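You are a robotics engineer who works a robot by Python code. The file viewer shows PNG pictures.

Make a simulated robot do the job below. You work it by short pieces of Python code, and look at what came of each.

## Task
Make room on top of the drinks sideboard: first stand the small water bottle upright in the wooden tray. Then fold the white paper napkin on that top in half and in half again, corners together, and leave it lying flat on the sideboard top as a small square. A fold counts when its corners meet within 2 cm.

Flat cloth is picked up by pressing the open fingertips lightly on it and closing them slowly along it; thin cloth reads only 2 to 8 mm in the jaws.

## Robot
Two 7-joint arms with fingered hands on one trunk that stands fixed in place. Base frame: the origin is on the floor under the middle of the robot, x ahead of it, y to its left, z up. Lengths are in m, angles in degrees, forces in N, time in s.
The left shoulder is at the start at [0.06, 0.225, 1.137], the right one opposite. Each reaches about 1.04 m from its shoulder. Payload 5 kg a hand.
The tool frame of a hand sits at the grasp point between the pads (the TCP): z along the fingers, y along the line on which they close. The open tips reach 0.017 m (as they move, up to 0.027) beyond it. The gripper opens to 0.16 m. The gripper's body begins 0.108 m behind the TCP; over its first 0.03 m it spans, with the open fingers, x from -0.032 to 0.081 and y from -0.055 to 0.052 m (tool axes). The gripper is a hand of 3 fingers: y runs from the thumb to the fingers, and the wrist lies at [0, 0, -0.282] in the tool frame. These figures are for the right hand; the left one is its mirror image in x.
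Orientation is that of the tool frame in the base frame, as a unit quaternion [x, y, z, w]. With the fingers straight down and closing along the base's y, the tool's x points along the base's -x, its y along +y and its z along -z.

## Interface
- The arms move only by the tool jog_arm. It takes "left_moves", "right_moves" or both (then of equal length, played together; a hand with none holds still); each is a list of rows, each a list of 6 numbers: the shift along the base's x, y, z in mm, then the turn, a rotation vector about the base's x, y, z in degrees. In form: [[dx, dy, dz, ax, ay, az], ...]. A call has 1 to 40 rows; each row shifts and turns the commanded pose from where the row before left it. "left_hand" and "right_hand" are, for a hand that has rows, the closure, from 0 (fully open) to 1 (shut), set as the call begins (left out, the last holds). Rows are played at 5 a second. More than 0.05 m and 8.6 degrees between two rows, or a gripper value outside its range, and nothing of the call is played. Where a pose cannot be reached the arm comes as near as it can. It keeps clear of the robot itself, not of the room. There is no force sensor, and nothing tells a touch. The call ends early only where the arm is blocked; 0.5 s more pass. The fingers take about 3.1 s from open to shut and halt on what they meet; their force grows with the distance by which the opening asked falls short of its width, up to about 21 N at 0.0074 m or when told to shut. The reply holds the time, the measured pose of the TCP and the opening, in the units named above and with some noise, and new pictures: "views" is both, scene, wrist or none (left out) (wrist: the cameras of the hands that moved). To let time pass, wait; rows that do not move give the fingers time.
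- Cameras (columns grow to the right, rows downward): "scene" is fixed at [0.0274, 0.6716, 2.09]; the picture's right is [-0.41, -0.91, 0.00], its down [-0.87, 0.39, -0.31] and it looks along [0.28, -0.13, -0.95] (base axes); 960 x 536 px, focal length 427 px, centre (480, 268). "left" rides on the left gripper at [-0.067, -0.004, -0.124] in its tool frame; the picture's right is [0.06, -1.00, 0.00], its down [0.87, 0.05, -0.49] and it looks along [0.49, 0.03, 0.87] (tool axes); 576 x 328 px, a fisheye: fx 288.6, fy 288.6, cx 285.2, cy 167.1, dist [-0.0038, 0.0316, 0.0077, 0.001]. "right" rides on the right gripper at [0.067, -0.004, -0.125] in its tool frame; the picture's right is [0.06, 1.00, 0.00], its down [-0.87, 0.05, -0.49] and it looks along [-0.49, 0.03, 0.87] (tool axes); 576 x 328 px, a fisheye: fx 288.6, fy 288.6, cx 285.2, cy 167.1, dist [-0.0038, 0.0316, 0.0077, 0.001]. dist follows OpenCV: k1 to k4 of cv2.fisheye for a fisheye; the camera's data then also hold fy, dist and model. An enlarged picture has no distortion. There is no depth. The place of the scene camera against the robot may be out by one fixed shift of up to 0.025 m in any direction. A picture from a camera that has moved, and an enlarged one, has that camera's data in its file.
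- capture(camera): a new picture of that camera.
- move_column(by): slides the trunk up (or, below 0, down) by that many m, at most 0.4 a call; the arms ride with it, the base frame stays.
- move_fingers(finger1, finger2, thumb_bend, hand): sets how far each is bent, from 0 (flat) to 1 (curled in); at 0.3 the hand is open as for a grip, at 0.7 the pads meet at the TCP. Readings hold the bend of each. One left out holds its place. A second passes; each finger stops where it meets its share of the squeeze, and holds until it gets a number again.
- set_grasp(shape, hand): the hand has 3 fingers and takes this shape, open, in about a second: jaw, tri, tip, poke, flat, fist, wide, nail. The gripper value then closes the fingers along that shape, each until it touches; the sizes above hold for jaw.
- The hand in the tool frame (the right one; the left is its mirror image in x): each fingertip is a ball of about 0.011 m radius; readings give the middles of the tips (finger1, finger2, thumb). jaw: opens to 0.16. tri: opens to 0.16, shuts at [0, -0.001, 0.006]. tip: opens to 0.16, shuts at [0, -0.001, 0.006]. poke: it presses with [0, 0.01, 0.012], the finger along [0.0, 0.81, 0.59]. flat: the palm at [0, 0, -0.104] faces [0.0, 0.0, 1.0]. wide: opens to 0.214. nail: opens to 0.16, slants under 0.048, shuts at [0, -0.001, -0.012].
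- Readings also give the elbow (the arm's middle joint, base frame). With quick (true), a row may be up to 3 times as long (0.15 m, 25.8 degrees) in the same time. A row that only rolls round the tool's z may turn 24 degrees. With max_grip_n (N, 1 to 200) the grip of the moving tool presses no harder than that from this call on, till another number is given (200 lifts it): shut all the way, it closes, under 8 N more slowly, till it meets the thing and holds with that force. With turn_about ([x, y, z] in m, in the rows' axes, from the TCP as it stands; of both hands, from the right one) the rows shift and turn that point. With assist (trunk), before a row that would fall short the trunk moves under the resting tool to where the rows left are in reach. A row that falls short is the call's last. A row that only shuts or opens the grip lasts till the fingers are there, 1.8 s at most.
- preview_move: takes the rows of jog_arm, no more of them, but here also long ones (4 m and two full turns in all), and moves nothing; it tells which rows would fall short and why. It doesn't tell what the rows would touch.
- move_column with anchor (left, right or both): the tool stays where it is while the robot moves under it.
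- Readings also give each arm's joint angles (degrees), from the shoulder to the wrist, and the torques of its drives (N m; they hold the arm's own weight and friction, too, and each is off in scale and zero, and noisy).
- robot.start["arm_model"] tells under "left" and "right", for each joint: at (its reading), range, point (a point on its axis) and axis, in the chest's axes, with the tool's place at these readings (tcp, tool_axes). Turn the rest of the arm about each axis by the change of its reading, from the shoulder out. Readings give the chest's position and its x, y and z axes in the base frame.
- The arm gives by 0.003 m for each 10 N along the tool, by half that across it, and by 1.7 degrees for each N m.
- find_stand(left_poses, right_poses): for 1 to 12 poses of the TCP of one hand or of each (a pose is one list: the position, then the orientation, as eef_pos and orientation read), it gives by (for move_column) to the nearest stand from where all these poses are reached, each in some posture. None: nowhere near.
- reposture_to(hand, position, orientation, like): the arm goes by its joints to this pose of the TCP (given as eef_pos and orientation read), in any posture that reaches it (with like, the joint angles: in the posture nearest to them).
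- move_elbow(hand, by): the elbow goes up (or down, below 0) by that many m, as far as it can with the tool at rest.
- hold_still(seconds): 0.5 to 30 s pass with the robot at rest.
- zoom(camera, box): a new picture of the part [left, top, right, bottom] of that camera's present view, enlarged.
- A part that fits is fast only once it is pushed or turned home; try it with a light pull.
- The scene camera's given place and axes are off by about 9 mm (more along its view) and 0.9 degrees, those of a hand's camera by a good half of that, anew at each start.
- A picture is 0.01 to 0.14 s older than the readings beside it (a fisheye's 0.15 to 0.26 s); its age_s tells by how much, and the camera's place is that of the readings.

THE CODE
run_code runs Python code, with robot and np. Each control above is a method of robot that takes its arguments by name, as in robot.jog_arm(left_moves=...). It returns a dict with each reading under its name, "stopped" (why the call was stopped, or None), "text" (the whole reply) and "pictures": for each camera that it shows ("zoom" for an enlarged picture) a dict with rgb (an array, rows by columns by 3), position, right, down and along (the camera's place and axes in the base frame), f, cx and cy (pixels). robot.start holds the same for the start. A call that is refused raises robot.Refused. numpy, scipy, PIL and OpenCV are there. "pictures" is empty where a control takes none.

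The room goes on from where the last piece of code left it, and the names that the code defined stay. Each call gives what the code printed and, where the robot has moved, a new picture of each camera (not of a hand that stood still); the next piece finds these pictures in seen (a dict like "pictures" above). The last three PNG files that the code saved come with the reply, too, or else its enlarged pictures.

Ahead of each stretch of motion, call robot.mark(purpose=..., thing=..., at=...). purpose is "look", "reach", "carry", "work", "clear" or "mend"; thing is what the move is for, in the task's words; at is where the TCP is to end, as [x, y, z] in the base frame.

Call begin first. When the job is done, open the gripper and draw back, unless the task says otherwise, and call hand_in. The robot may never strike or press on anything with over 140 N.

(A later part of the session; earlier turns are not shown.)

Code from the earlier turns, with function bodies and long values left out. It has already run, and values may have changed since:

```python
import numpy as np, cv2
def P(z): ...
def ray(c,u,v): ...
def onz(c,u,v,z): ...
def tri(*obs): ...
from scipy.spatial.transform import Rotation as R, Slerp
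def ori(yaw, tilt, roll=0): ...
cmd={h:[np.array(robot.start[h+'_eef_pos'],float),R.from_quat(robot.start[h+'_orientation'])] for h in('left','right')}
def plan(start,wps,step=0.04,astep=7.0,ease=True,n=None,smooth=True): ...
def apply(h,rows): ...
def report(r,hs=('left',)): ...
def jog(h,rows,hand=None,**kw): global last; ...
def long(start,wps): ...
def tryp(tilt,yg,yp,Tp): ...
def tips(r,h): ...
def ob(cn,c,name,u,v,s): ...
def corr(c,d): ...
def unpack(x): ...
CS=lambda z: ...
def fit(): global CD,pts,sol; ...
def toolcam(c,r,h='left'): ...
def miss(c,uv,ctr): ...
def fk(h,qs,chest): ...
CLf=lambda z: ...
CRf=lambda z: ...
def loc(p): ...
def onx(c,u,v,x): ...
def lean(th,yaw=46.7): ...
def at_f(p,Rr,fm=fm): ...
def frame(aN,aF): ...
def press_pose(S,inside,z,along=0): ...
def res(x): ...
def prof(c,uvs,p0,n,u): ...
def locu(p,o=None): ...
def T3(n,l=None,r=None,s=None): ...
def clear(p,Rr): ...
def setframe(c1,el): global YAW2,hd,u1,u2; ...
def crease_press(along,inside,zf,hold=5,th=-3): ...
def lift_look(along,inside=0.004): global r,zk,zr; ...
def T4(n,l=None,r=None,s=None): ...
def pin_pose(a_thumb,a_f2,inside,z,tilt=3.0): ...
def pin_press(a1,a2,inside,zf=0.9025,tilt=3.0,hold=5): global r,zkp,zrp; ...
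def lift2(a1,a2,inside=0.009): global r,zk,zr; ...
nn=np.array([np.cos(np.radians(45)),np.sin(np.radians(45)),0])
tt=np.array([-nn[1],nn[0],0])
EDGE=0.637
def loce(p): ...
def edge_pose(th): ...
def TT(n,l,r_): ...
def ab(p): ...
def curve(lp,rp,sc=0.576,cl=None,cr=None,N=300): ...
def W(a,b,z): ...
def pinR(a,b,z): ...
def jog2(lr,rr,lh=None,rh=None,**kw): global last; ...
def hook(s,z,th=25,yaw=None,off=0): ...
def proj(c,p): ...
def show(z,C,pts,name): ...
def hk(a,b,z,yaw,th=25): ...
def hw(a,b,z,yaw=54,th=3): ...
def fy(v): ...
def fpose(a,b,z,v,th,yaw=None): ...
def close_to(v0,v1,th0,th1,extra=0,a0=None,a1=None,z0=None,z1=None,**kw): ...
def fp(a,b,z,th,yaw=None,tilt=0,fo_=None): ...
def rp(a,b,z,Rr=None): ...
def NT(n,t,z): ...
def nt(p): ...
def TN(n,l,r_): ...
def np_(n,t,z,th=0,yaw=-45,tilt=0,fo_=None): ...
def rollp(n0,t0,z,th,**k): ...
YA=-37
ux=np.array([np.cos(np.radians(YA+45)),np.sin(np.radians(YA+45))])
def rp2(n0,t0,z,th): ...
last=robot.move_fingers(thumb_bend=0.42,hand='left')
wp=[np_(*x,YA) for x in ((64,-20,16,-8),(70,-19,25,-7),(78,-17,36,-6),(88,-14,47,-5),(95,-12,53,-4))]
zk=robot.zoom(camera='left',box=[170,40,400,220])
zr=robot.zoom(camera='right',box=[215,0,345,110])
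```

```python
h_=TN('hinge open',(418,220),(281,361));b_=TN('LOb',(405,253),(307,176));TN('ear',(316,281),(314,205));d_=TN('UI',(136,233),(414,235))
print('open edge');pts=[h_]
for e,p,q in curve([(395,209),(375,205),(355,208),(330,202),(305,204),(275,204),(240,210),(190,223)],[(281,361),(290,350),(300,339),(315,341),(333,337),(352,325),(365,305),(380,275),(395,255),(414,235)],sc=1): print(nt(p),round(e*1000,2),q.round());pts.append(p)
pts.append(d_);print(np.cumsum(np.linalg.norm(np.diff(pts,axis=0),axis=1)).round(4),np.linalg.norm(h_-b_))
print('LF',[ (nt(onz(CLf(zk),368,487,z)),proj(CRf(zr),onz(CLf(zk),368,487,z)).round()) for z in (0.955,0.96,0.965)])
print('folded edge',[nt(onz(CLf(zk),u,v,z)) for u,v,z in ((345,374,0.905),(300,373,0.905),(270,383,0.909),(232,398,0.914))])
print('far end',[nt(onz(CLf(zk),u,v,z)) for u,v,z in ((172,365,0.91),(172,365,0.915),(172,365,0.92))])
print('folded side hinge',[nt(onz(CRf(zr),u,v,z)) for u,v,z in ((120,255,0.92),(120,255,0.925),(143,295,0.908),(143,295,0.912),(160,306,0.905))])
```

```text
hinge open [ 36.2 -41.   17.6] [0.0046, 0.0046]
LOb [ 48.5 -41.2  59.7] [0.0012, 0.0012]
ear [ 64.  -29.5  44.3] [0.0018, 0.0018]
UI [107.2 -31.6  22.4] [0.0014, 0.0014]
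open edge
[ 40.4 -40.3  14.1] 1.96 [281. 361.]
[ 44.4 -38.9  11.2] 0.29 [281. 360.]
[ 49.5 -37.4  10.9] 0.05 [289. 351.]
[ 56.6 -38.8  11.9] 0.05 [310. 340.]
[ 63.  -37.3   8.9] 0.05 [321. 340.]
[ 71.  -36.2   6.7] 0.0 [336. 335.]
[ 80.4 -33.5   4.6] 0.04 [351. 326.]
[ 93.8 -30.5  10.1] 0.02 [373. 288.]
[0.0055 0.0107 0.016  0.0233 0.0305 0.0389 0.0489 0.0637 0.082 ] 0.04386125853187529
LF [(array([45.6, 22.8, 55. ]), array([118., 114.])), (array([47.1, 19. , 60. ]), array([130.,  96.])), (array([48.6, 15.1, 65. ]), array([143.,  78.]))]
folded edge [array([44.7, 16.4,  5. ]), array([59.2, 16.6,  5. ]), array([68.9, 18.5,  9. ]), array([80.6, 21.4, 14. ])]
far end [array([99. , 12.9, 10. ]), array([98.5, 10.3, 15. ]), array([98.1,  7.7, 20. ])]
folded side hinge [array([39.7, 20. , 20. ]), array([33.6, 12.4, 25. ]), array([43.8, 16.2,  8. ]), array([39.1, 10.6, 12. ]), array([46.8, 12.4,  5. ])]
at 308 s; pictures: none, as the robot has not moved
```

```python
YB=-31
fc=np.array([0,0.0145,0.006])
robot.mark(purpose='mend',thing='white paper napkin',at=[float(x) for x in np_(98,-10,11,-28,YB,fo_=fc)[0]])
wp=[np_(n,t,z,th,y,fo_=np.array([0,yy,0.006])) for n,t,z,th,y,yy in ((98,-11,58,-9,-36,0.026),(102,-10,63,-16,-34,0.022),(106,-9,65,-23,-32,0.018),(109,-8,65,-28,YB,0.0145),(110,-8,65,-29,YB,0.0145),(111,-8,63,-29,YB,0.0145),(111,-8,58,-29,YB,0.0145))]
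t=robot.preview_move(left_moves=long(cmd['left'],wp))['text'];print(t[:100])
r=jog('left',long(cmd['left'],wp),hand=0.95,views='wrist');print([nt(x) for x in tips(last,'left')])
zk=robot.zoom(camera='left',box=[170,40,400,220])
zr=robot.zoom(camera='right',box=[215,0,345,110])
```

```text
every row is in reach
left fingertips at the last pose, as now bent (base frame): [[0.553, 0.524, 0.
t 310.1 stopped None chest [0.0006, -0.0001, 1.1378]
left pos [0.5291 0.5156 0.9717] err mm [-0.4  0.7  1.4] ang [0.4  0.27 0.49] open 0.0127 bend [0.69, 0.69, 0.66]
  tips [[-0.0147, 0.0137, 0.0053], [0.0154, 0.0126, 0.0058], [0.0003, -0.0195, 0.0047]]
  q [61.2, 54.1, 62.1, 64.7, -86.2, 124.2, 11.0] tau [-6.1, -41.15, 11.9, -4.24, 0.69, 0.81, 0.08] elbow [0.2522, 0.5631, 1.251]
[array([114.5, -21.3,  60.3]), array([105.8,   7.5,  60.7]), array([ 82.9, -14.1,  77. ])]
at 310 s; pictures: scene, left, 573_zoom.png, 574_zoom.png
```

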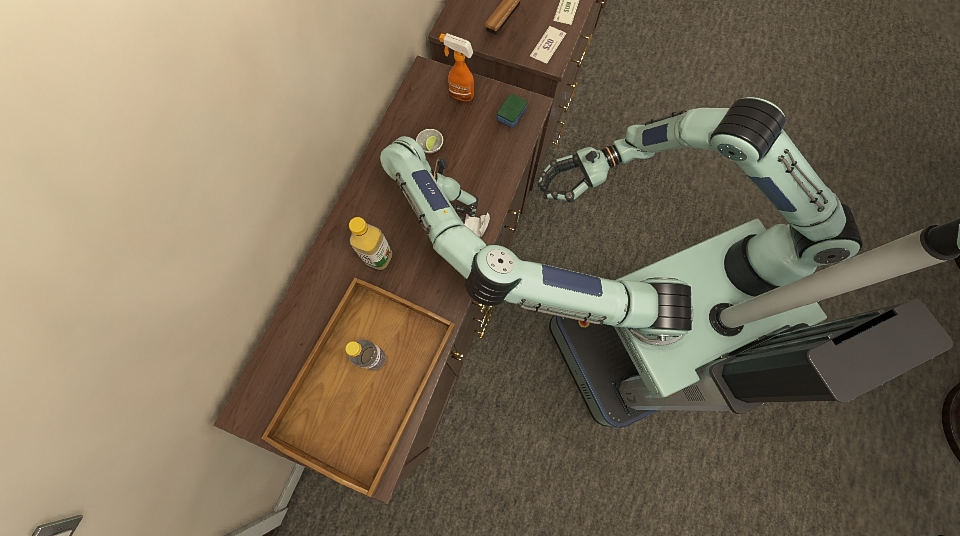

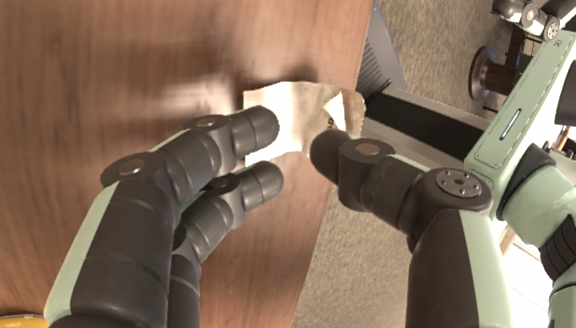

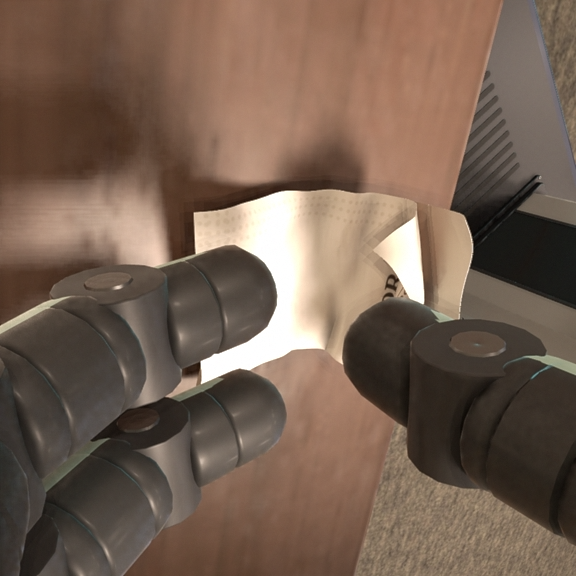

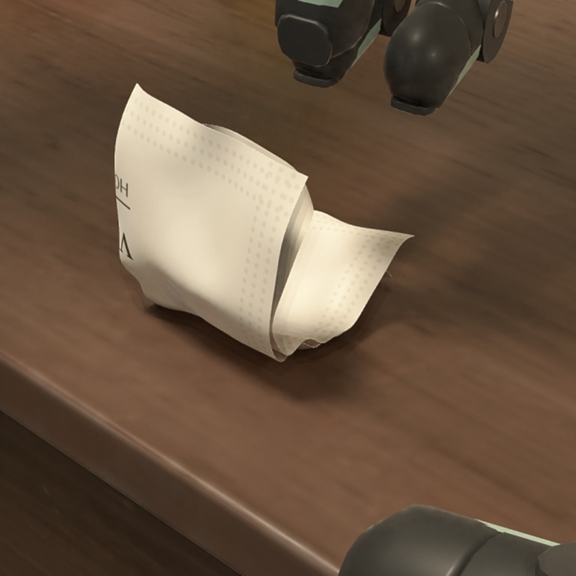

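```python
wp=[np_(n,t,z,-29,YB,fo_=fc) for n,t,z in ((108,-8.5,50),(103,-9.5,40),(99,-10,30),(98,-10,21),(98,-10,14.5),(98,-10,11.5),(98,-10,10.8))]
r=jog('left',long(cmd['left'],wp),views='wrist');print([nt(x) for x in tips(last,'left')])
zk=robot.zoom(camera='left',box=[190,50,440,250])
zr=robot.zoom(camera='right',box=[215,0,345,110])
```

```text
t 311.8 stopped None chest [0.0002, 0.0001, 1.1353]
left pos [0.5231 0.5043 0.9267] err mm [1.3 0.  3.6] ang [0.4  0.27 0.49] open 0.007 bend [0.68, 0.69, 0.68]
  tips [[-0.015, 0.0141, 0.0072], [0.015, 0.0131, 0.0059], [-0.0006, -0.0162, 0.0048]]
  q [63.8, 57.5, 64.1, 69.7, -86.3, 118.0, 17.1] tau [-6.59, -38.65, 11.82, -3.84, 0.52, 0.66, -0.04] elbow [0.244, 0.5703, 1.2214]
[array([101.8, -25.5,  13.5]), array([94.1,  3.5, 15.3]), array([ 73.7, -18. ,  30.3])]
at 312 s; pictures: scene, left, 577_zoom.png, 578_zoom.png
```

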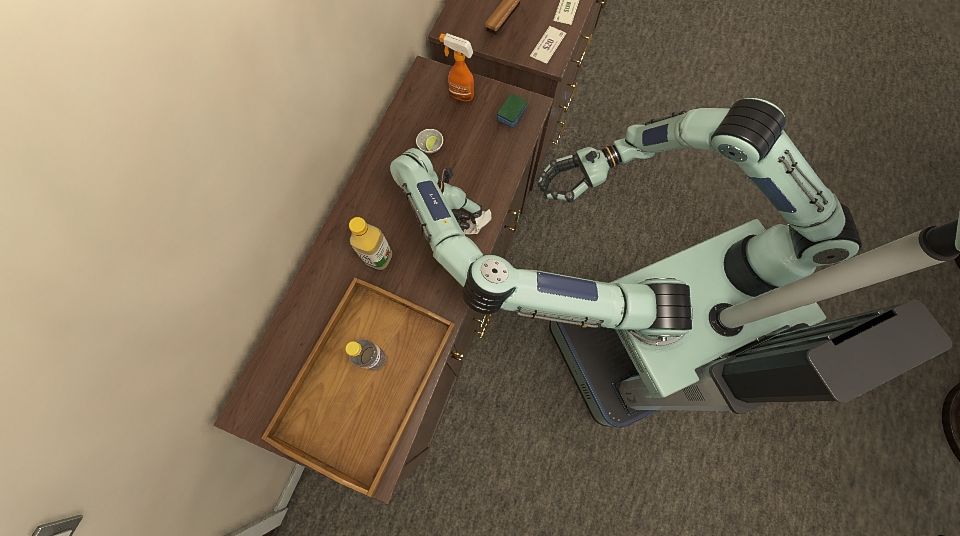

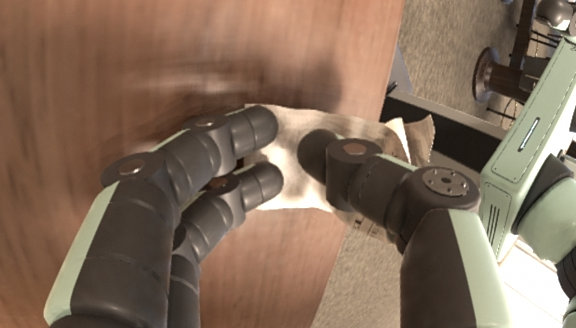

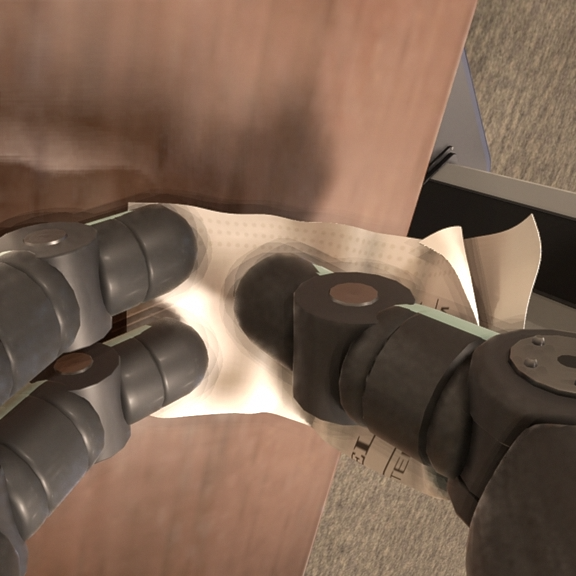

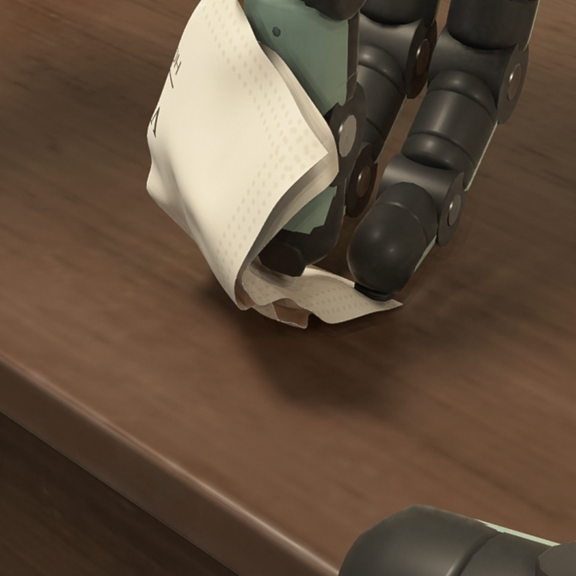

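```python
uB=np.array([np.cos(np.radians(YB+45)),np.sin(np.radians(YB+45))])
def rp3(th,z=10.8):
    d=-11*np.radians(th+29);return np_(98+d*uB[0],-10+d*uB[1],z,th,YB,fo_=fc)
robot.mark(purpose='mend',thing='white paper napkin',at=[float(x) for x in rp3(0)[0]])
last=robot.move_fingers(thumb_bend=0.56,hand='left');print([nt(x) for x in tips(last,'left')])
r=jog('left',long(cmd['left'],[rp3(th) for th in (-25,-18,-12)]))
zr0=robot.zoom(camera='right',box=[215,0,345,110])
last=robot.move_fingers(thumb_bend=0.44,hand='left');print([nt(x) for x in tips(last,'left')])
zk=robot.zoom(camera='left',box=[220,50,520,270])
zr=robot.zoom(camera='right',box=[205,0,335,110])
```

```text
[array([102. , -25.6,  13.6]), array([94.2,  3.3, 15.4]), array([ 54.7, -22.7,  41.5])]
t 313.8 stopped None chest [-0.0011, -0.0001, 1.137]
left pos [0.5182 0.4999 0.9216] err mm [-0.3  1.1  1.9] ang [0.1  0.02 0.32] open 0.041 bend [0.68, 0.69, 0.56]
  tips [[-0.015, 0.0141, 0.0072], [0.015, 0.0131, 0.0059], [-0.0005, -0.0397, 0.0049]]
  q [71.5, 53.4, 72.4, 90.0, -92.0, 100.5, 38.9] tau [-5.05, -34.51, 13.12, -3.26, 0.31, 0.11, 0.04] elbow [0.199, 0.5869, 1.2531]
[array([ 98.4, -24.4,  11.5]), array([90.2,  4.5, 13. ]), array([ 21.2, -28.6,  30. ])]
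at 315 s; pictures: scene, left, 582_zoom.png, 584_zoom.png, 585_zoom.png
```

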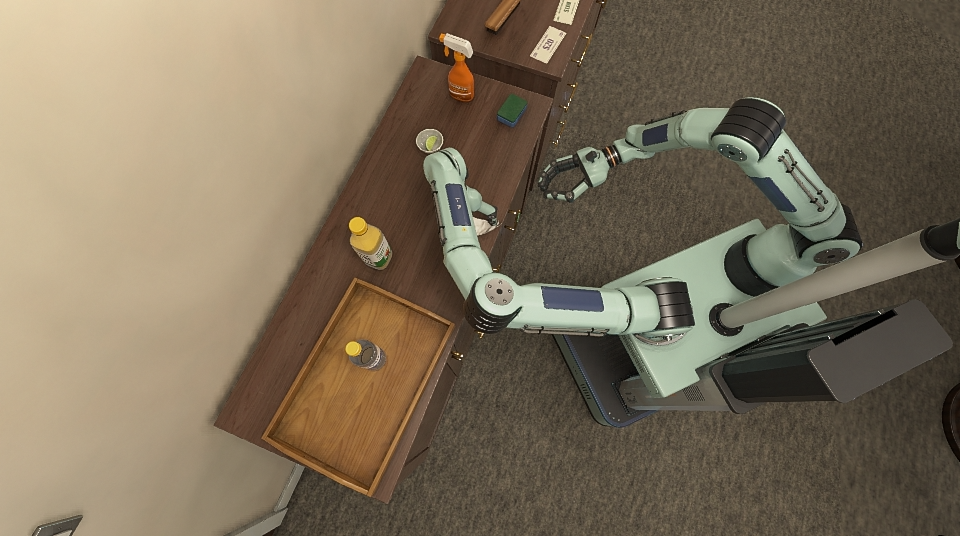

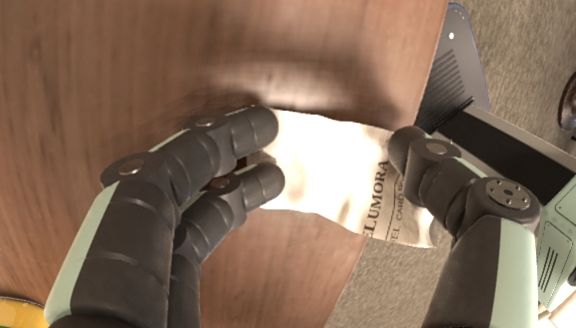

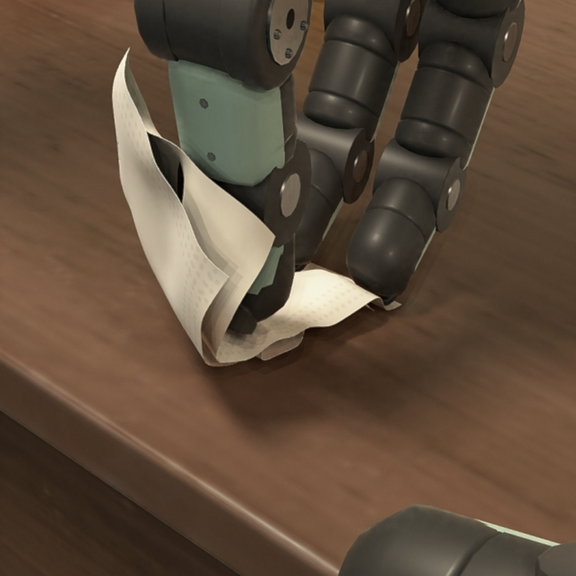

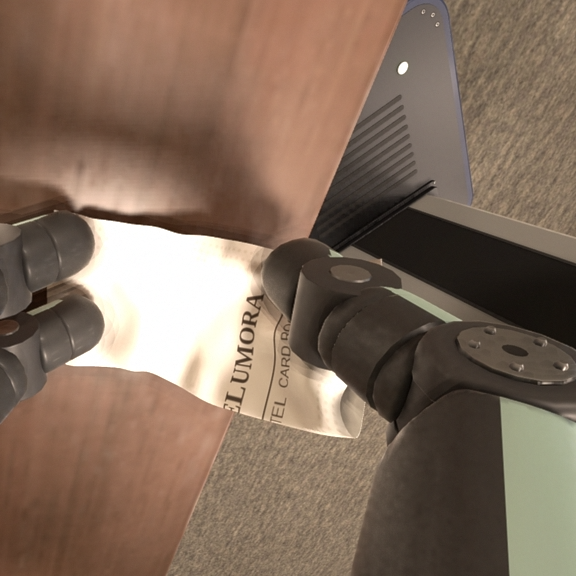

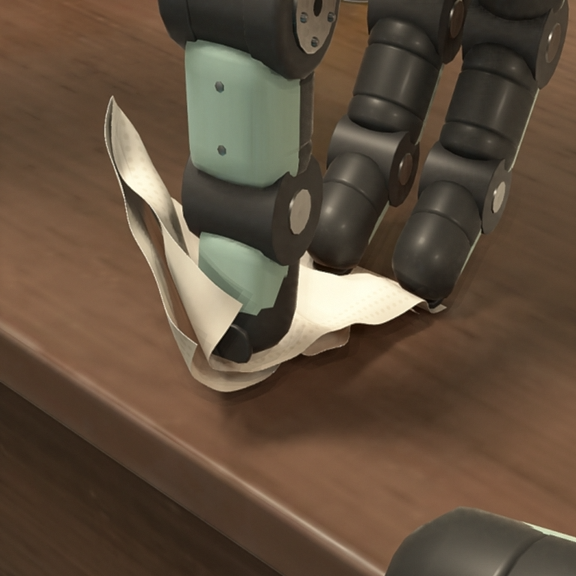

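```python
r=jog('left',long(cmd['left'],[rp3(th,11.3) for th in (-8,-4,-2.5)]))
last=robot.move_fingers(thumb_bend=0.345,hand='left');print([nt(x) for x in tips(last,'left')],last['left_fingertips'])
zk=robot.zoom(camera='left',box=[220,50,520,270])
zr=robot.zoom(camera='right',box=[205,10,335,120])
```

```text
t 315.8 stopped None chest [0.0007, 0.0006, 1.1365]
left pos [0.5178 0.4957 0.9199] err mm [ 1.  -0.4  2. ] ang [ 0.12 -0.01  0.26] open 0.0644 bend [0.68, 0.69, 0.46]
  tips [[-0.0152, 0.0137, 0.006], [0.0157, 0.014, 0.0062], [0.0002, -0.0639, 0.0051]]
  q [74.1, 51.3, 75.0, 100.1, -98.0, 93.9, 50.1] tau [-5.11, -32.25, 12.52, -3.26, 0.18, -0.02, 0.06] elbow [0.1826, 0.5909, 1.2627]
[array([ 96.6, -26.8,  13.2]), array([89.2,  3.2, 12.9]), array([ -5.1, -36.9,  18.7])] [[-0.0152, 0.0137, 0.006], [0.0157, 0.014, 0.0062], [0.0, -0.0875, 0.0046]]
at 317 s; pictures: scene, left, 589_zoom.png, 590_zoom.png
```

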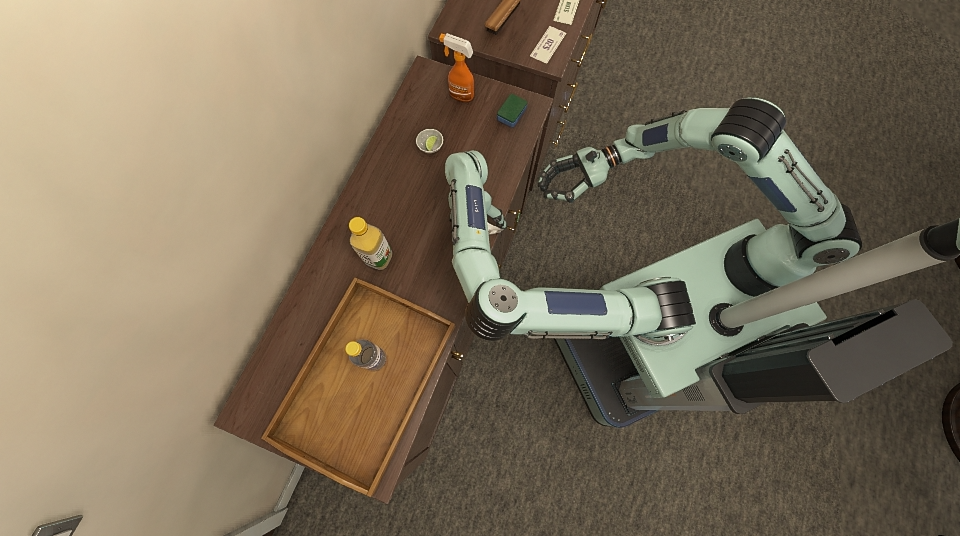

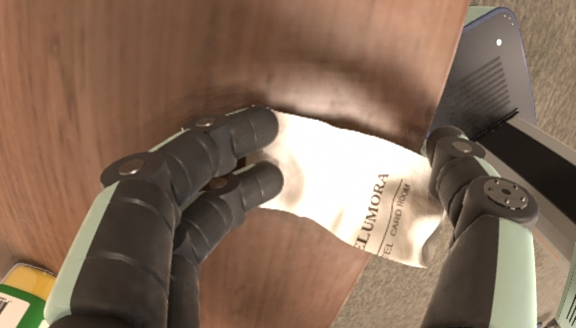

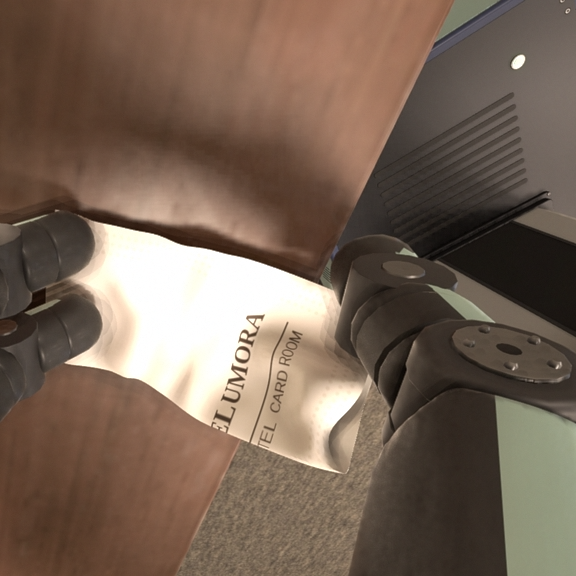

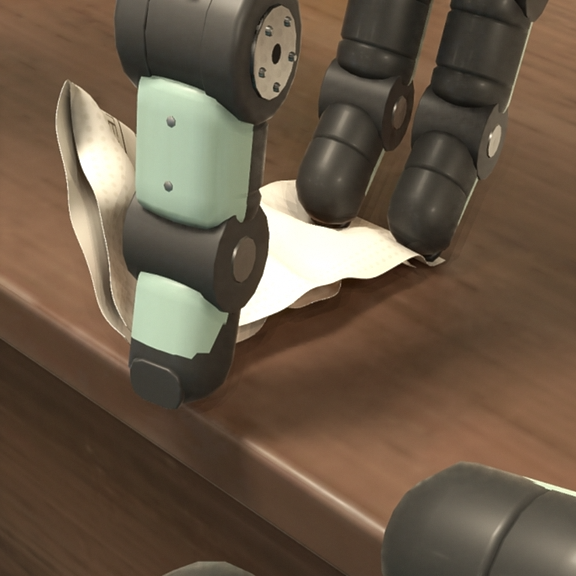

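```python
TN('LF',(347,472),(68,80));TN('A',(260,316),(238,262))
print('open edge',[nt(onz(CLf(zk),u,v,z)) for u,v,z in ((330,292,0.908),(330,292,0.913),(280,270,0.908),(230,255,0.908),(180,242,0.908),(100,222,0.906))])
print('end edge',[nt(onz(CLf(zk),368,378,z)) for z in (0.92,0.93,0.94)])
zk2=robot.zoom(camera='left',box=[390,110,480,220])
zr2=robot.zoom(camera='right',box=[215,55,285,115])
zs=robot.zoom(camera='scene',box=[470,195,530,255])
```

```text
LF [ 9.  11.7 64. ] [0.0012, 0.0012]
A [ 31.9 -16.5  24.1] [0.002, 0.002]
open edge [array([ -1. , -20.2,   8. ]), array([  2.7, -22.2,  13. ]), array([ 20.9, -25.4,   8. ]), array([ 40.5, -27.9,   8. ]), array([ 58.9, -29.5,   8. ]), array([ 86.7, -31.1,   6. ])]
end edge [array([-23.,   7.,  20.]), array([-13. ,   0.4,  30. ]), array([-3. , -6.3, 40. ])]
at 317 s; pictures: 592_zoom.png, 593_zoom.png, 594_zoom.png
```

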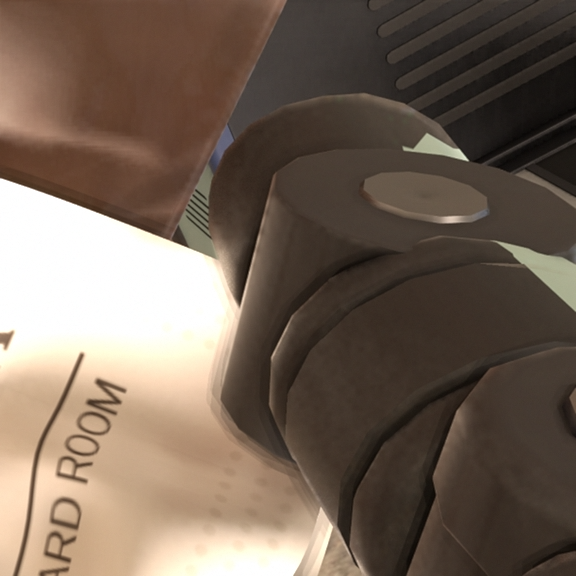

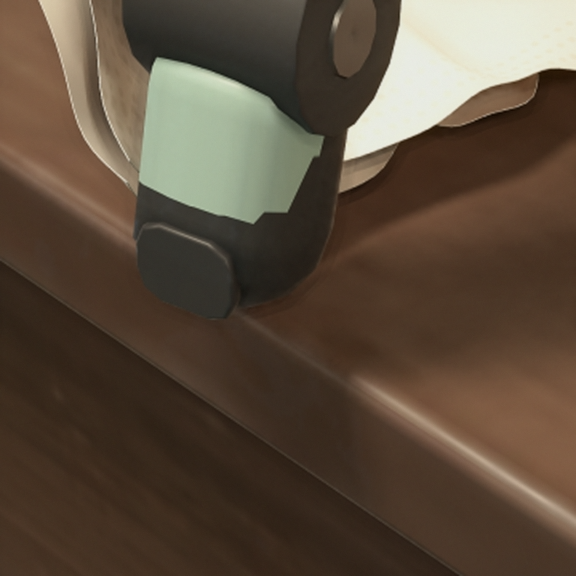

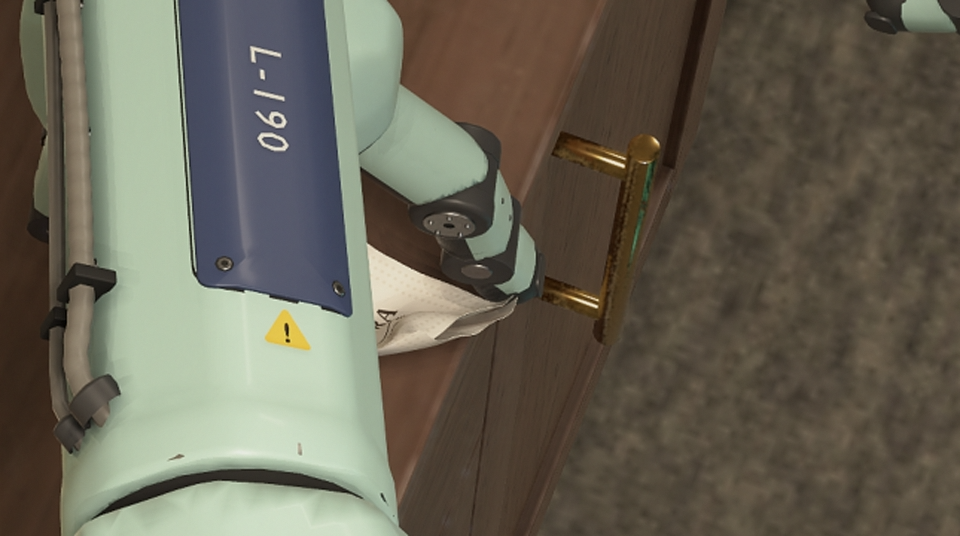

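```python
robot.mark(purpose='clear',thing='white paper napkin',at=[float(x) for x in np_(90,-14,60,-10,YB,fo_=fc)[0]])
wp=[rp3(th,11.3) for th in (-6,-12,-19,-25)]+[np_(n,t,z,th,YB,fo_=fc) for n,t,z,th in ((98,-10,17,-26),(98,-10,28,-24),(97,-11,42,-20),(94,-12,55,-15),(90,-14,63,-11))]
r=jog('left',long(cmd['left'],wp),views='wrist');print([nt(x) for x in tips(last,'left')])
zk=robot.zoom(camera='left',box=[210,40,440,220])
zr=robot.zoom(camera='right',box=[205,0,335,110])
```

```text
t 319.4 stopped None chest [0.0007, 0.0007, 1.1392]
left pos [0.517  0.4925 0.9707] err mm [-0.2 -0.4 -1. ] ang [-0.01  0.19  0.23] open 0.0904 bend [0.68, 0.68, 0.34]
  tips [[-0.0153, 0.0142, 0.0068], [0.0155, 0.0149, 0.0061], [-0.0007, -0.0902, 0.0051]]
  q [71.3, 48.5, 74.2, 90.4, -89.2, 103.1, 37.8] tau [-5.6, -34.4, 13.31, -4.61, 0.46, 0.47, -0.02] elbow [0.1953, 0.5748, 1.2854]
[array([ 92.8, -29. ,  61.2]), array([86. ,  1. , 61.9]), array([ -9.7, -40. ,  83.1])]
at 319 s; pictures: scene, left, 596_zoom.png, 597_zoom.png
```

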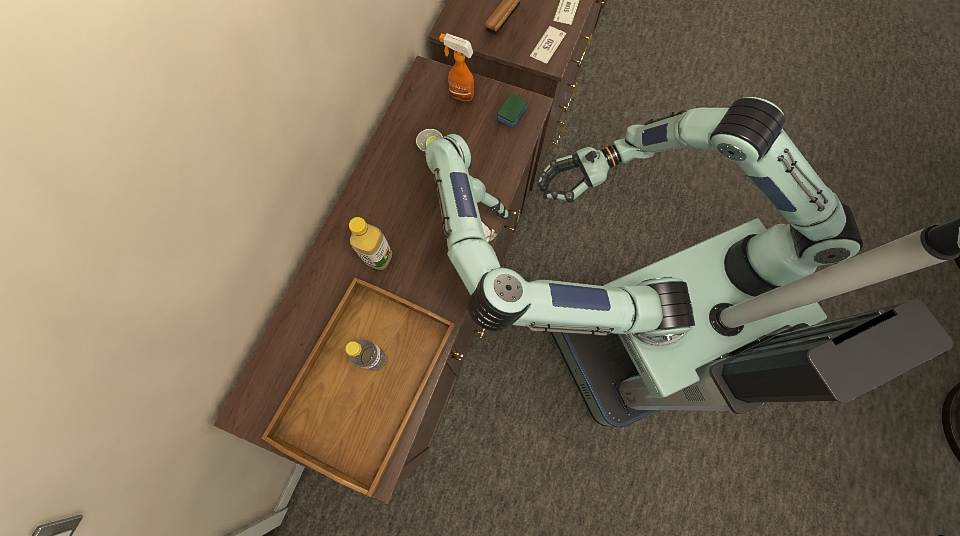

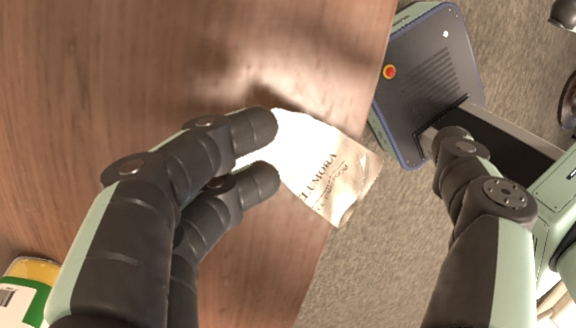

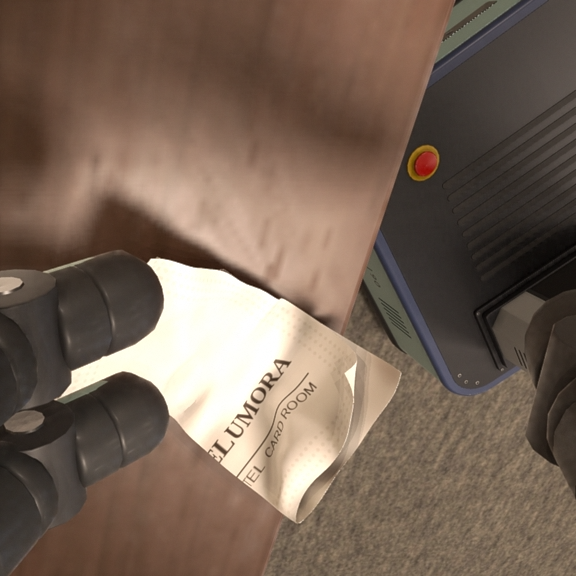

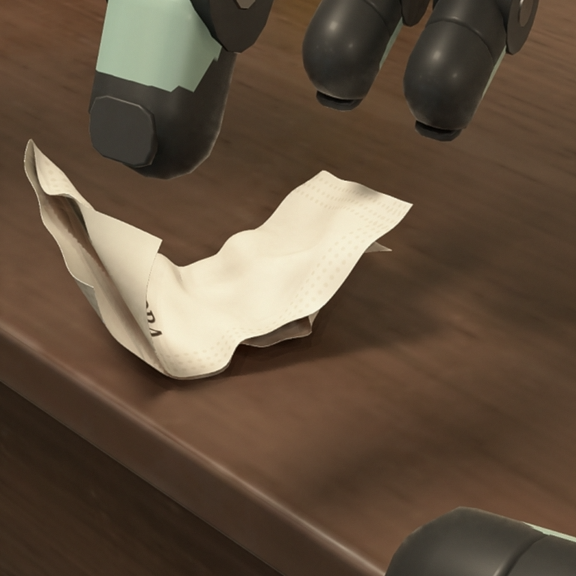

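```python
LFp=TN('LF',(298,523),(31,139));LObp=TN('LOb',(401,373),(93,288));TN('ear',(346,374),(162,240));TN('A',(288,360),(160,336))
for nm,uv in (('UI',(412,204)),('UF',(323,171)),('UO',(391,250))):
    print(nm,[(nt(onz(CRf(zr),*uv,z)),proj(CLf(zk),onz(CRf(zr),*uv,z)).round()) for z in (0.91,0.92,0.93)])
print('open edge');pts=[]
for e,p,q in curve([(355,350),(335,333),(310,316),(285,300),(255,286),(225,270),(190,265),(160,258)],[(150,330),(160,360),(180,376),(205,376),(228,366),(240,343),(270,333),(315,312),(340,280),(360,250),(385,228),(412,204)],sc=1): print(nt(p),round(e*1000,2),q.round());pts.append(p)
print('folded edge')
for e,p,q in curve([(270,502),(240,479),(212,458),(185,433),(170,415)],[(31,139),(80,200),(130,240),(165,256),(185,267),(215,255),(235,233),(255,228),(280,200),(323,171)],sc=1): print(nt(p),round(e*1000,2),q.round())
zk2=robot.zoom(camera='left',box=[220,90,400,240])
```

```text
LF [21.5 47.3 47. ] [0.0022, 0.0022]
LOb [-2.8 -4.7 35.7] [0.0012, 0.0012]
ear [19.5 -5.5 40.8] [0.0009, 0.0009]
A [23.4  5.   8.8] [0.0003, 0.0003]
UI [(array([135. ,   7.7,  10. ]), array([-54., 341.])), (array([117.8,  -6. ,  20. ]), array([  7., 316.])), (array([100.7, -19.8,  30. ]), array([ 75., 289.]))]
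UF [(array([130.6,  44.1,  10. ]), array([-42., 443.])), (array([113.7,  28.2,  20. ]), array([ 14., 421.])), (array([96.8, 12.4, 30. ]), array([ 76., 395.]))]
UO [(array([106.7,  -8. ,  10. ]), array([ 47., 302.])), (array([ 91.2, -20.8,  20. ]), array([106., 277.])), (array([ 75.7, -33.6,  30. ]), array([174., 250.]))]
open edge
[ 9.  -7.8 22.6] 0.97 [150. 330.]
[11.6 -8.3 12.9] 0.02 [160. 359.]
[ 18.7 -11.    5.8] 0.08 [188. 376.]
[ 30.3 -16.3   8.2] 0.01 [231. 360.]
[ 44.2 -21.6  14.3] 0.04 [280. 328.]
[ 57.7 -27.8  22.3] 0.01 [331. 292.]
[ 71.7 -31.3  34.4] 0.02 [376. 236.]
[ 81.2 -33.6  39.5] 0.01 [407. 209.]
folded edge
[28.5 45.9 34.9] 0.05 [ 69. 186.]
[36.6 44.3 24.6] 0.05 [100. 216.]
[44.9 42.1 15.5] 0.06 [131. 240.]
[54.6 36.3  8.7] 0.08 [171. 259.]
[61.3 29.4  8.7] 0.05 [202. 260.]
at 319 s; pictures: 599_zoom.png
```

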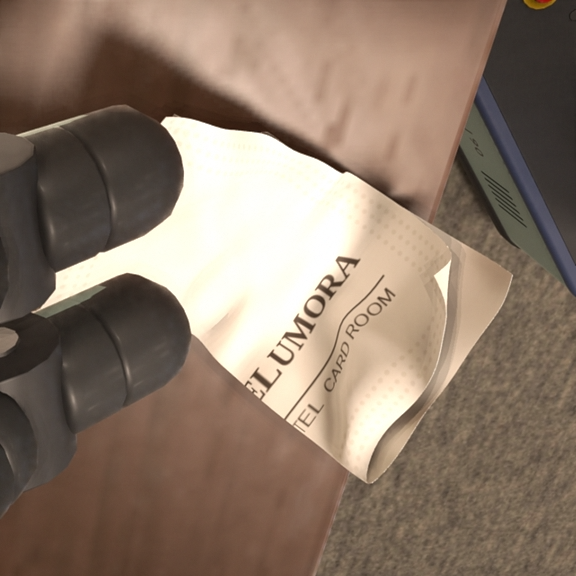

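```python
ang=np.radians(-23);ex=np.cos(ang)*nn+np.sin(ang)*tt;ey=-np.sin(ang)*nn+np.cos(ang)*tt;OX=NT(EDGE+0.0187,-0.011,0.9);YC=-68
def X(x,y,z): return OX+x/1000*ex+y/1000*ey+np.array([0,0,z/1000])
def xy(p): d=np.array(p)-OX;return (np.array([d@ex,d@ey,d[2]])*1000).round(1)
def xp(x,y,z,th,yaw=None,fo_=None): return at_f(X(x,y,z),lean(th,YC if yaw is None else yaw),fc if fo_ is None else fo_)
def TX(n,l,r_):
    p,e=tri((CLf(zk),*l),(CRf(zr),*r_));print(n,xy(p),e);return p
tg=xp(74,28,70,-22)
rows=plan(cmd['left'],[tg],astep=7)
t=robot.preview_move(left_moves=rows+long(tg,[xp(68,26,11,-35)]))['text'];print(t[:100])
robot.mark(purpose='reach',thing='white paper napkin',at=[float(x) for x in xp(68,26,11,-30)[0]])
r=jog('left',rows,views='wrist');print([xy(x) for x in tips(last,'left')])
zk=robot.zoom(camera='left',box=[210,40,440,220])
zr=robot.zoom(camera='right',box=[205,0,335,110])
```

```text
every row is in reach
left fingertips at the last pose, as now bent (base frame): [[0.531, 0.491, 0.
t 321.5 stopped None chest [0.0008, 0.0004, 1.1388]
left pos [0.5201 0.5039 0.9817] err mm [ 0.9 -1.5  0.7] ang [0.1  0.46 0.31] open 0.0904 bend [0.68, 0.68, 0.34]
  tips [[-0.0153, 0.0142, 0.0068], [0.0155, 0.0149, 0.0061], [-0.0007, -0.0902, 0.0051]]
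  q [55.0, 48.4, 56.6, 73.6, -92.9, 122.7, -16.4] tau [-6.26, -39.66, 11.87, -5.16, 0.44, 0.7, 0.06] elbow [0.2682, 0.5382, 1.2925]
[array([73.7, 11.1, 69.9]), array([74.5, 41.9, 70.5]), array([-22.2,  25. , 111.3])]
at 321 s; pictures: scene, left, 602_zoom.png, 603_zoom.png
```

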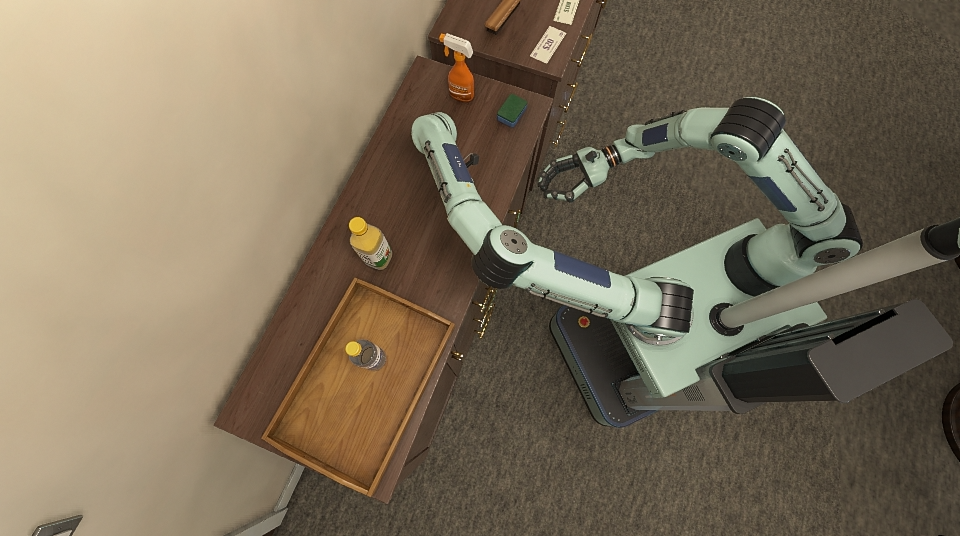

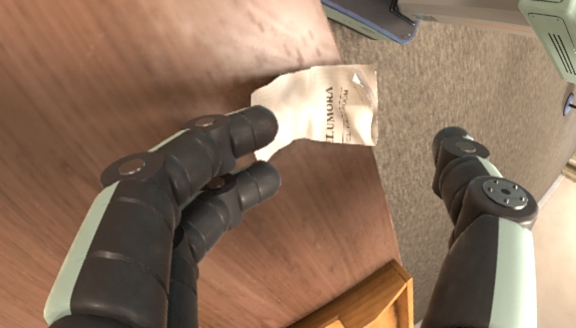

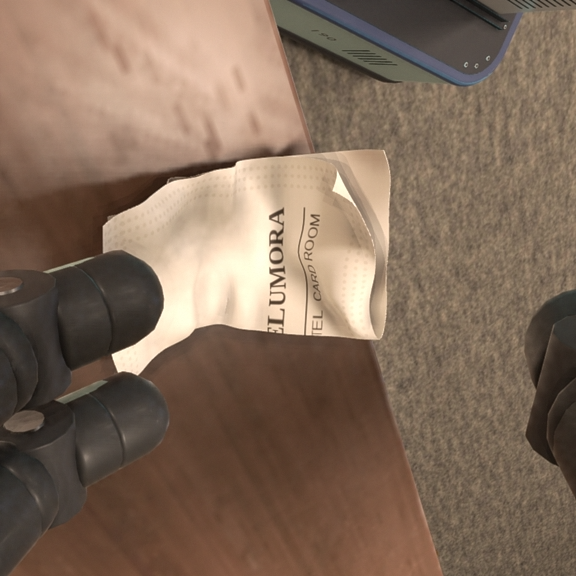

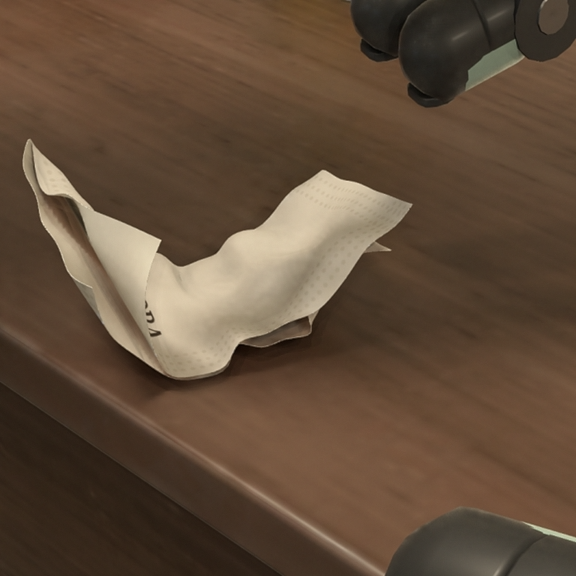

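```python
TX('UI',(104,226),(412,204));TX('LF',(381,339),(31,139));TX('LOb',(386,150),(93,288));TX('kink',(238,161),(240,343));TX('A',(284,208),(160,336))
print('UF',[(xy(onz(CRf(zr),323,171,z)),proj(CLf(zk),onz(CRf(zr),323,171,z)).round()) for z in (0.915,0.92,0.925,0.93)])
print('folded edge')
for e,p,q in curve([(340,337),(305,335),(268,333),(240,329),(218,324),(195,330),(170,348),(150,362),(140,373)],[(31,139),(80,200),(130,240),(165,256),(185,267),(215,255),(235,233),(255,228),(280,200),(323,171)],sc=1): print(xy(p),round(e*1000,2),q.round())
print('open edge')
for e,p,q in curve([(310,153),(275,157),(215,169),(195,177),(168,183),(140,203),(115,215)],[(180,376),(205,376),(228,366),(240,343),(270,333),(315,312),(340,280),(360,250),(385,228),(412,204)],sc=1): print(xy(p),round(e*1000,2),q.round())
```

```text
UI [68.1  4.2 40.3] [0.0004, 0.0004]
LF [-20.4  54.5  47.5] [0.0017, 0.0017]
LOb [-22.6  -3.1  36.3] [0.0006, 0.0006]
kink [15.4 -1.6 13.1] [0.0002, 0.0002]
A [-2.8 15.7  9.9] [0.0006, 0.0006]
UF [(array([77. , 83.6, 15. ]), array([ 84., 442.])), (array([72.3, 73. , 20. ]), array([ 97., 419.])), (array([67.6, 62.4, 25. ]), array([112., 395.])), (array([62.9, 51.8, 30. ]), array([127., 369.]))]
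folded edge
[-12.4  56.6  33.8] 0.05 [ 71. 189.]
[-4.7 57.9 24.1] 0.09 [101. 217.]
[ 4.8 58.8 14.7] 0.04 [135. 242.]
[13.4 57.4  9.5] 0.04 [166. 257.]
[21.3 54.4  7.5] 0.05 [194. 263.]
[34.3 50.1 17. ] 0.03 [238. 232.]
[43.3 55.2 15.9] 0.04 [259. 223.]
[53.4 54.4 23.9] 0.01 [291. 193.]
[56.8 58.1 22.8] 0.05 [296. 189.]
open edge
[-6.7 -3.7 12.4] 4.34 [180. 376.]
[-1.9  0.   6. ] 0.04 [181. 376.]
[23.7 -0.4 13.5] 0.05 [267. 334.]
[30.7  1.1 14.1] 0.02 [288. 324.]
[42.5  0.1 21.5] 0.04 [329. 294.]
[55.6  1.6 33.9] 0.04 [373. 239.]
[64.1  2.6 38.5] 0.02 [400. 215.]
at 321 s; pictures: none, as the robot has not moved
```

```python
wp=[xp(*a) for a in ((68,28,64,-23),(59,28,54,-24),(56,28,44,-25),(58,28,34,-26),(62,27.5,24,-27),(65,27,16,-28),(66,27,12,-28),(66,27,11,-28))]
robot.mark(purpose='work',thing='white paper napkin',at=[float(x) for x in wp[-1][0]])
r=jog('left',long(cmd['left'],wp),views='wrist');print([xy(x) for x in tips(last,'left')])
zk=robot.zoom(camera='left',box=[210,60,470,280])
zr=robot.zoom(camera='right',box=[205,0,335,110])
```

```text
t 323.4 stopped None chest [0.0002, 0.0004, 1.1353]
left pos [0.5136 0.5007 0.9243] err mm [ 0.4 -1.2  1.2] ang [0.17 0.07 0.31] open 0.0888 bend [0.69, 0.68, 0.34]
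  tips [[-0.0148, 0.0123, 0.0058], [0.0155, 0.0149, 0.0061], [-0.0007, -0.0902, 0.0051]]
  q [52.9, 54.2, 52.0, 70.2, -94.1, 124.2, -18.4] tau [-6.4, -38.56, 10.69, -4.42, 0.28, 0.61, 0.08] elbow [0.2879, 0.5364, 1.2507]
[array([64.1, 11. , 13.4]), array([66.1, 41.4, 12. ]), array([-26.1,  24.5,  62.1])]
at 324 s; pictures: scene, left, 606_zoom.png, 607_zoom.png
```

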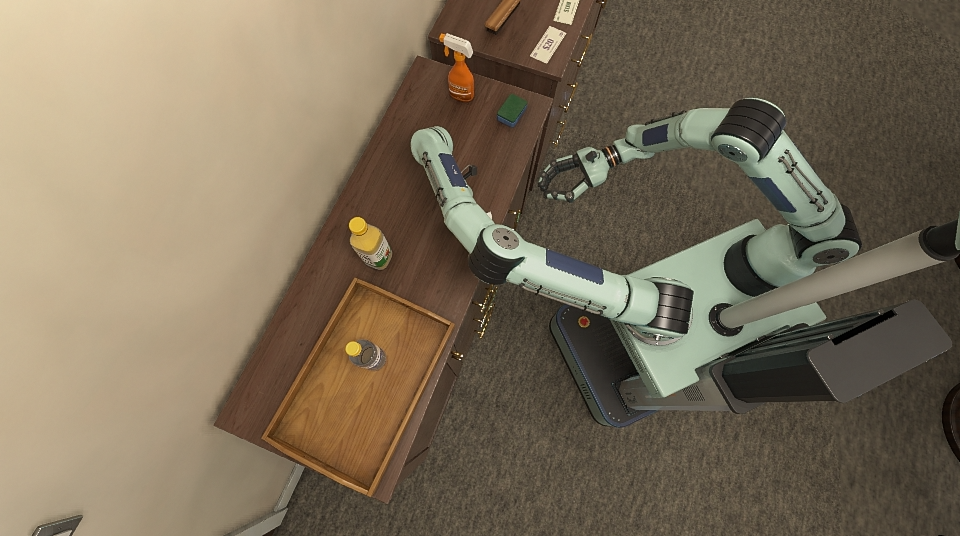

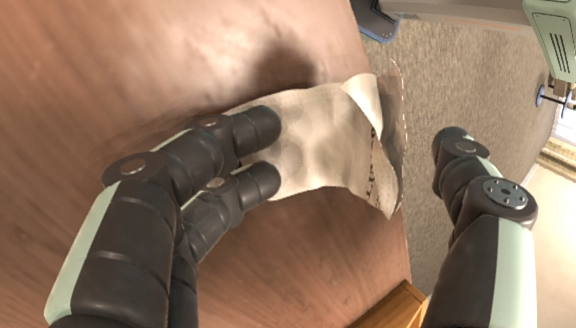

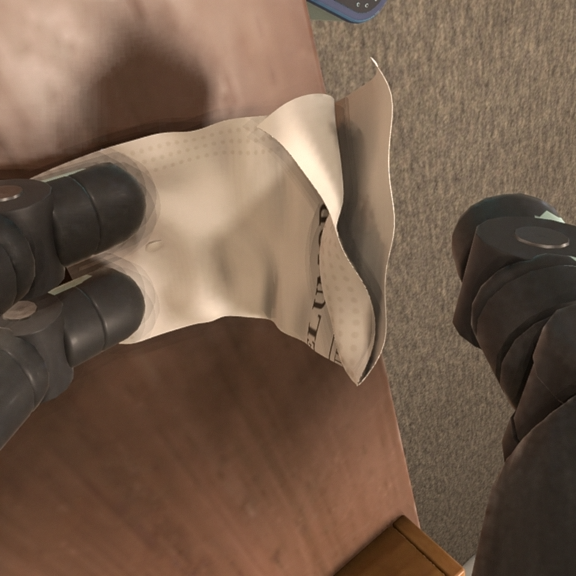

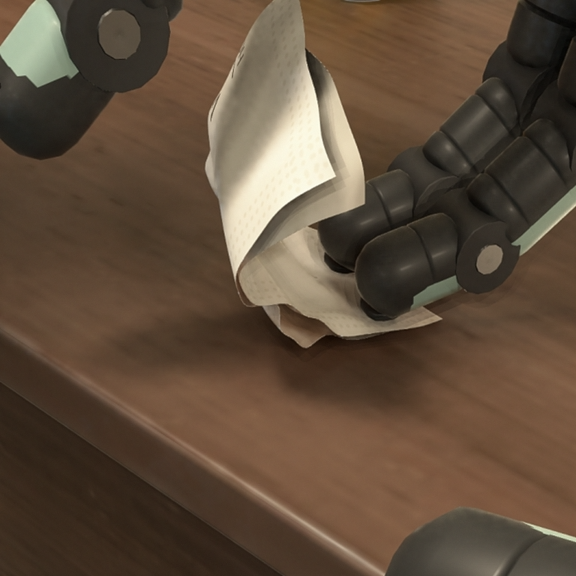

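```python
TX('LOb',(372,58),(335,177));TX('ear',(259,124),(364,205))
print('UI',[xy(onz(CRf(zr),442,320,z)) for z in (0.903,0.907,0.911)])
print('open edge inner')
for e,p,q in curve([(60,167),(110,150),(160,132),(195,131),(230,119),(265,115)],[(442,320),(410,328),(380,335),(345,337),(320,320),(290,306),(255,305),(240,280),(250,250),(290,225)],sc=1): print(xy(p),round(e*1000,2),q.round())
print('LF',[(xy(onz(CLf(zk),357,385,z)),proj(CRf(zr),onz(CLf(zk),357,385,z)).round()) for z in (0.96,0.97,0.98)])
print('folded edge',[xy(onz(CLf(zk),u,v,z)) for u,v,z in ((125,344,0.904),(180,328,0.905),(222,318,0.908),(270,318,0.915),(310,345,0.935))])
print('end edge outer')
for e,p,q in curve([(388,85),(392,120),(390,170),(394,230),(390,280),(384,330)],[(335,177),(325,145),(318,100),(308,60),(303,25),(298,0)],sc=1): print(xy(p),round(e*1000,2),q.round())
```

```text
LOb [ 32.7 -23.2  63.5] [0.0004, 0.0004]
ear [ 46.  -11.8  50.2] [0.0002, 0.0002]
UI [array([82.4,  5.7,  3. ]), array([78.7, -0.5,  7. ]), array([75.1, -6.6, 11. ])]
open edge inner
[72.4  2.8  4.5] 0.04 [417. 326.]
[59.   0.6  5.8] 0.05 [381. 335.]
[46.1 -2.6  9.5] 0.1 [345. 337.]
[39.2 -2.8 15.5] 0.01 [323. 322.]
[32.3 -5.8 21.1] 0.06 [305. 313.]
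[24.3 -6.1 24.8] 0.04 [278. 306.]
LF [(array([18.7, 57.7, 60. ]), array([168.,  71.])), (array([31.4, 44.7, 70. ]), array([227.,  41.])), (array([44.2, 31.8, 80. ]), array([291.,   9.]))]
folded edge [array([59.4, 63.2,  4. ]), array([39.7, 63.8,  5. ]), array([25.1, 63.4,  8. ]), array([10.4, 64.8, 15. ]), array([11.2, 63.3, 35. ])]
end edge outer
[ 32.4 -19.4  66.9] 0.04 [328. 156.]
[ 33.3 -14.1  69.6] 0.05 [323. 134.]
[35.4 -6.5 72.5] 0.03 [319. 106.]
[37.2  2.7 76.8] 0.05 [311.  70.]
[39.3 10.8 79.3] 0.01 [306.  45.]
[41.8 19.1 81.8] 0.05 [302.  20.]
at 324 s; pictures: none, as the robot has not moved
```

```python
f1L=np.array([-0.015,0.0135,0.006])
F1=cmd['left'][0]+cmd['left'][1].apply(f1L);print(xy(F1))
def hp_(th,tl,dz=0,dx=0,dy=0):
    p=F1-0.011*np.radians(th+28)*ex-0.011*np.radians(tl)*ey+np.array([0,0,dz/1000])+dx/1000*ex+dy/1000*ey
    return at_f(p,R.from_rotvec(np.radians(tl)*ex)*lean(th,YC),f1L)
rows=long(cmd['left'],[hp_(-30,3),hp_(-32,8),hp_(-33,11)])
t=robot.preview_move(left_moves=rows)['text'];print(t[:60])
robot.mark(purpose='work',thing='white paper napkin',at=[float(x) for x in hp_(-8,0)[0]])
r=jog('left',rows)
last=robot.move_fingers(thumb_bend=0.535,hand='left');print([xy(x) for x in tips(last,'left')],last['left_fingertips'])
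zk=robot.zoom(camera='left',box=[210,60,470,280])
zr=robot.zoom(camera='right',box=[215,0,345,110])
```

```text
[65.1 12.  11.5]
every row is in reach
left fingertips at the last pose, as n
t 324.5 stopped None chest [0.0003, 0.0003, 1.1352]
left pos [0.5167 0.498  0.9272] err mm [-0.2 -0.2  0.7] ang [0.42 0.04 0.35] open 0.0899 bend [0.68, 0.68, 0.34]
  tips [[-0.0143, 0.014, 0.0057], [0.0155, 0.0149, 0.0061], [-0.0007, -0.0902, 0.0051]]
  q [42.3, 55.4, 40.6, 64.4, -100.2, 133.6, -21.1] tau [-8.02, -40.78, 8.92, -5.7, 0.08, 0.72, 0.04] elbow [0.3336, 0.4977, 1.2538]
[array([66.6, 10.5, 12.3]), array([66.9, 39.9, 17.4]), array([ 9.9, 17. , 49.3])] [[-0.0143, 0.014, 0.0057], [0.0155, 0.0149, 0.0061], [-0.0004, -0.0525, 0.0072]]
at 326 s; pictures: scene, left, 612_zoom.png, 613_zoom.png
```

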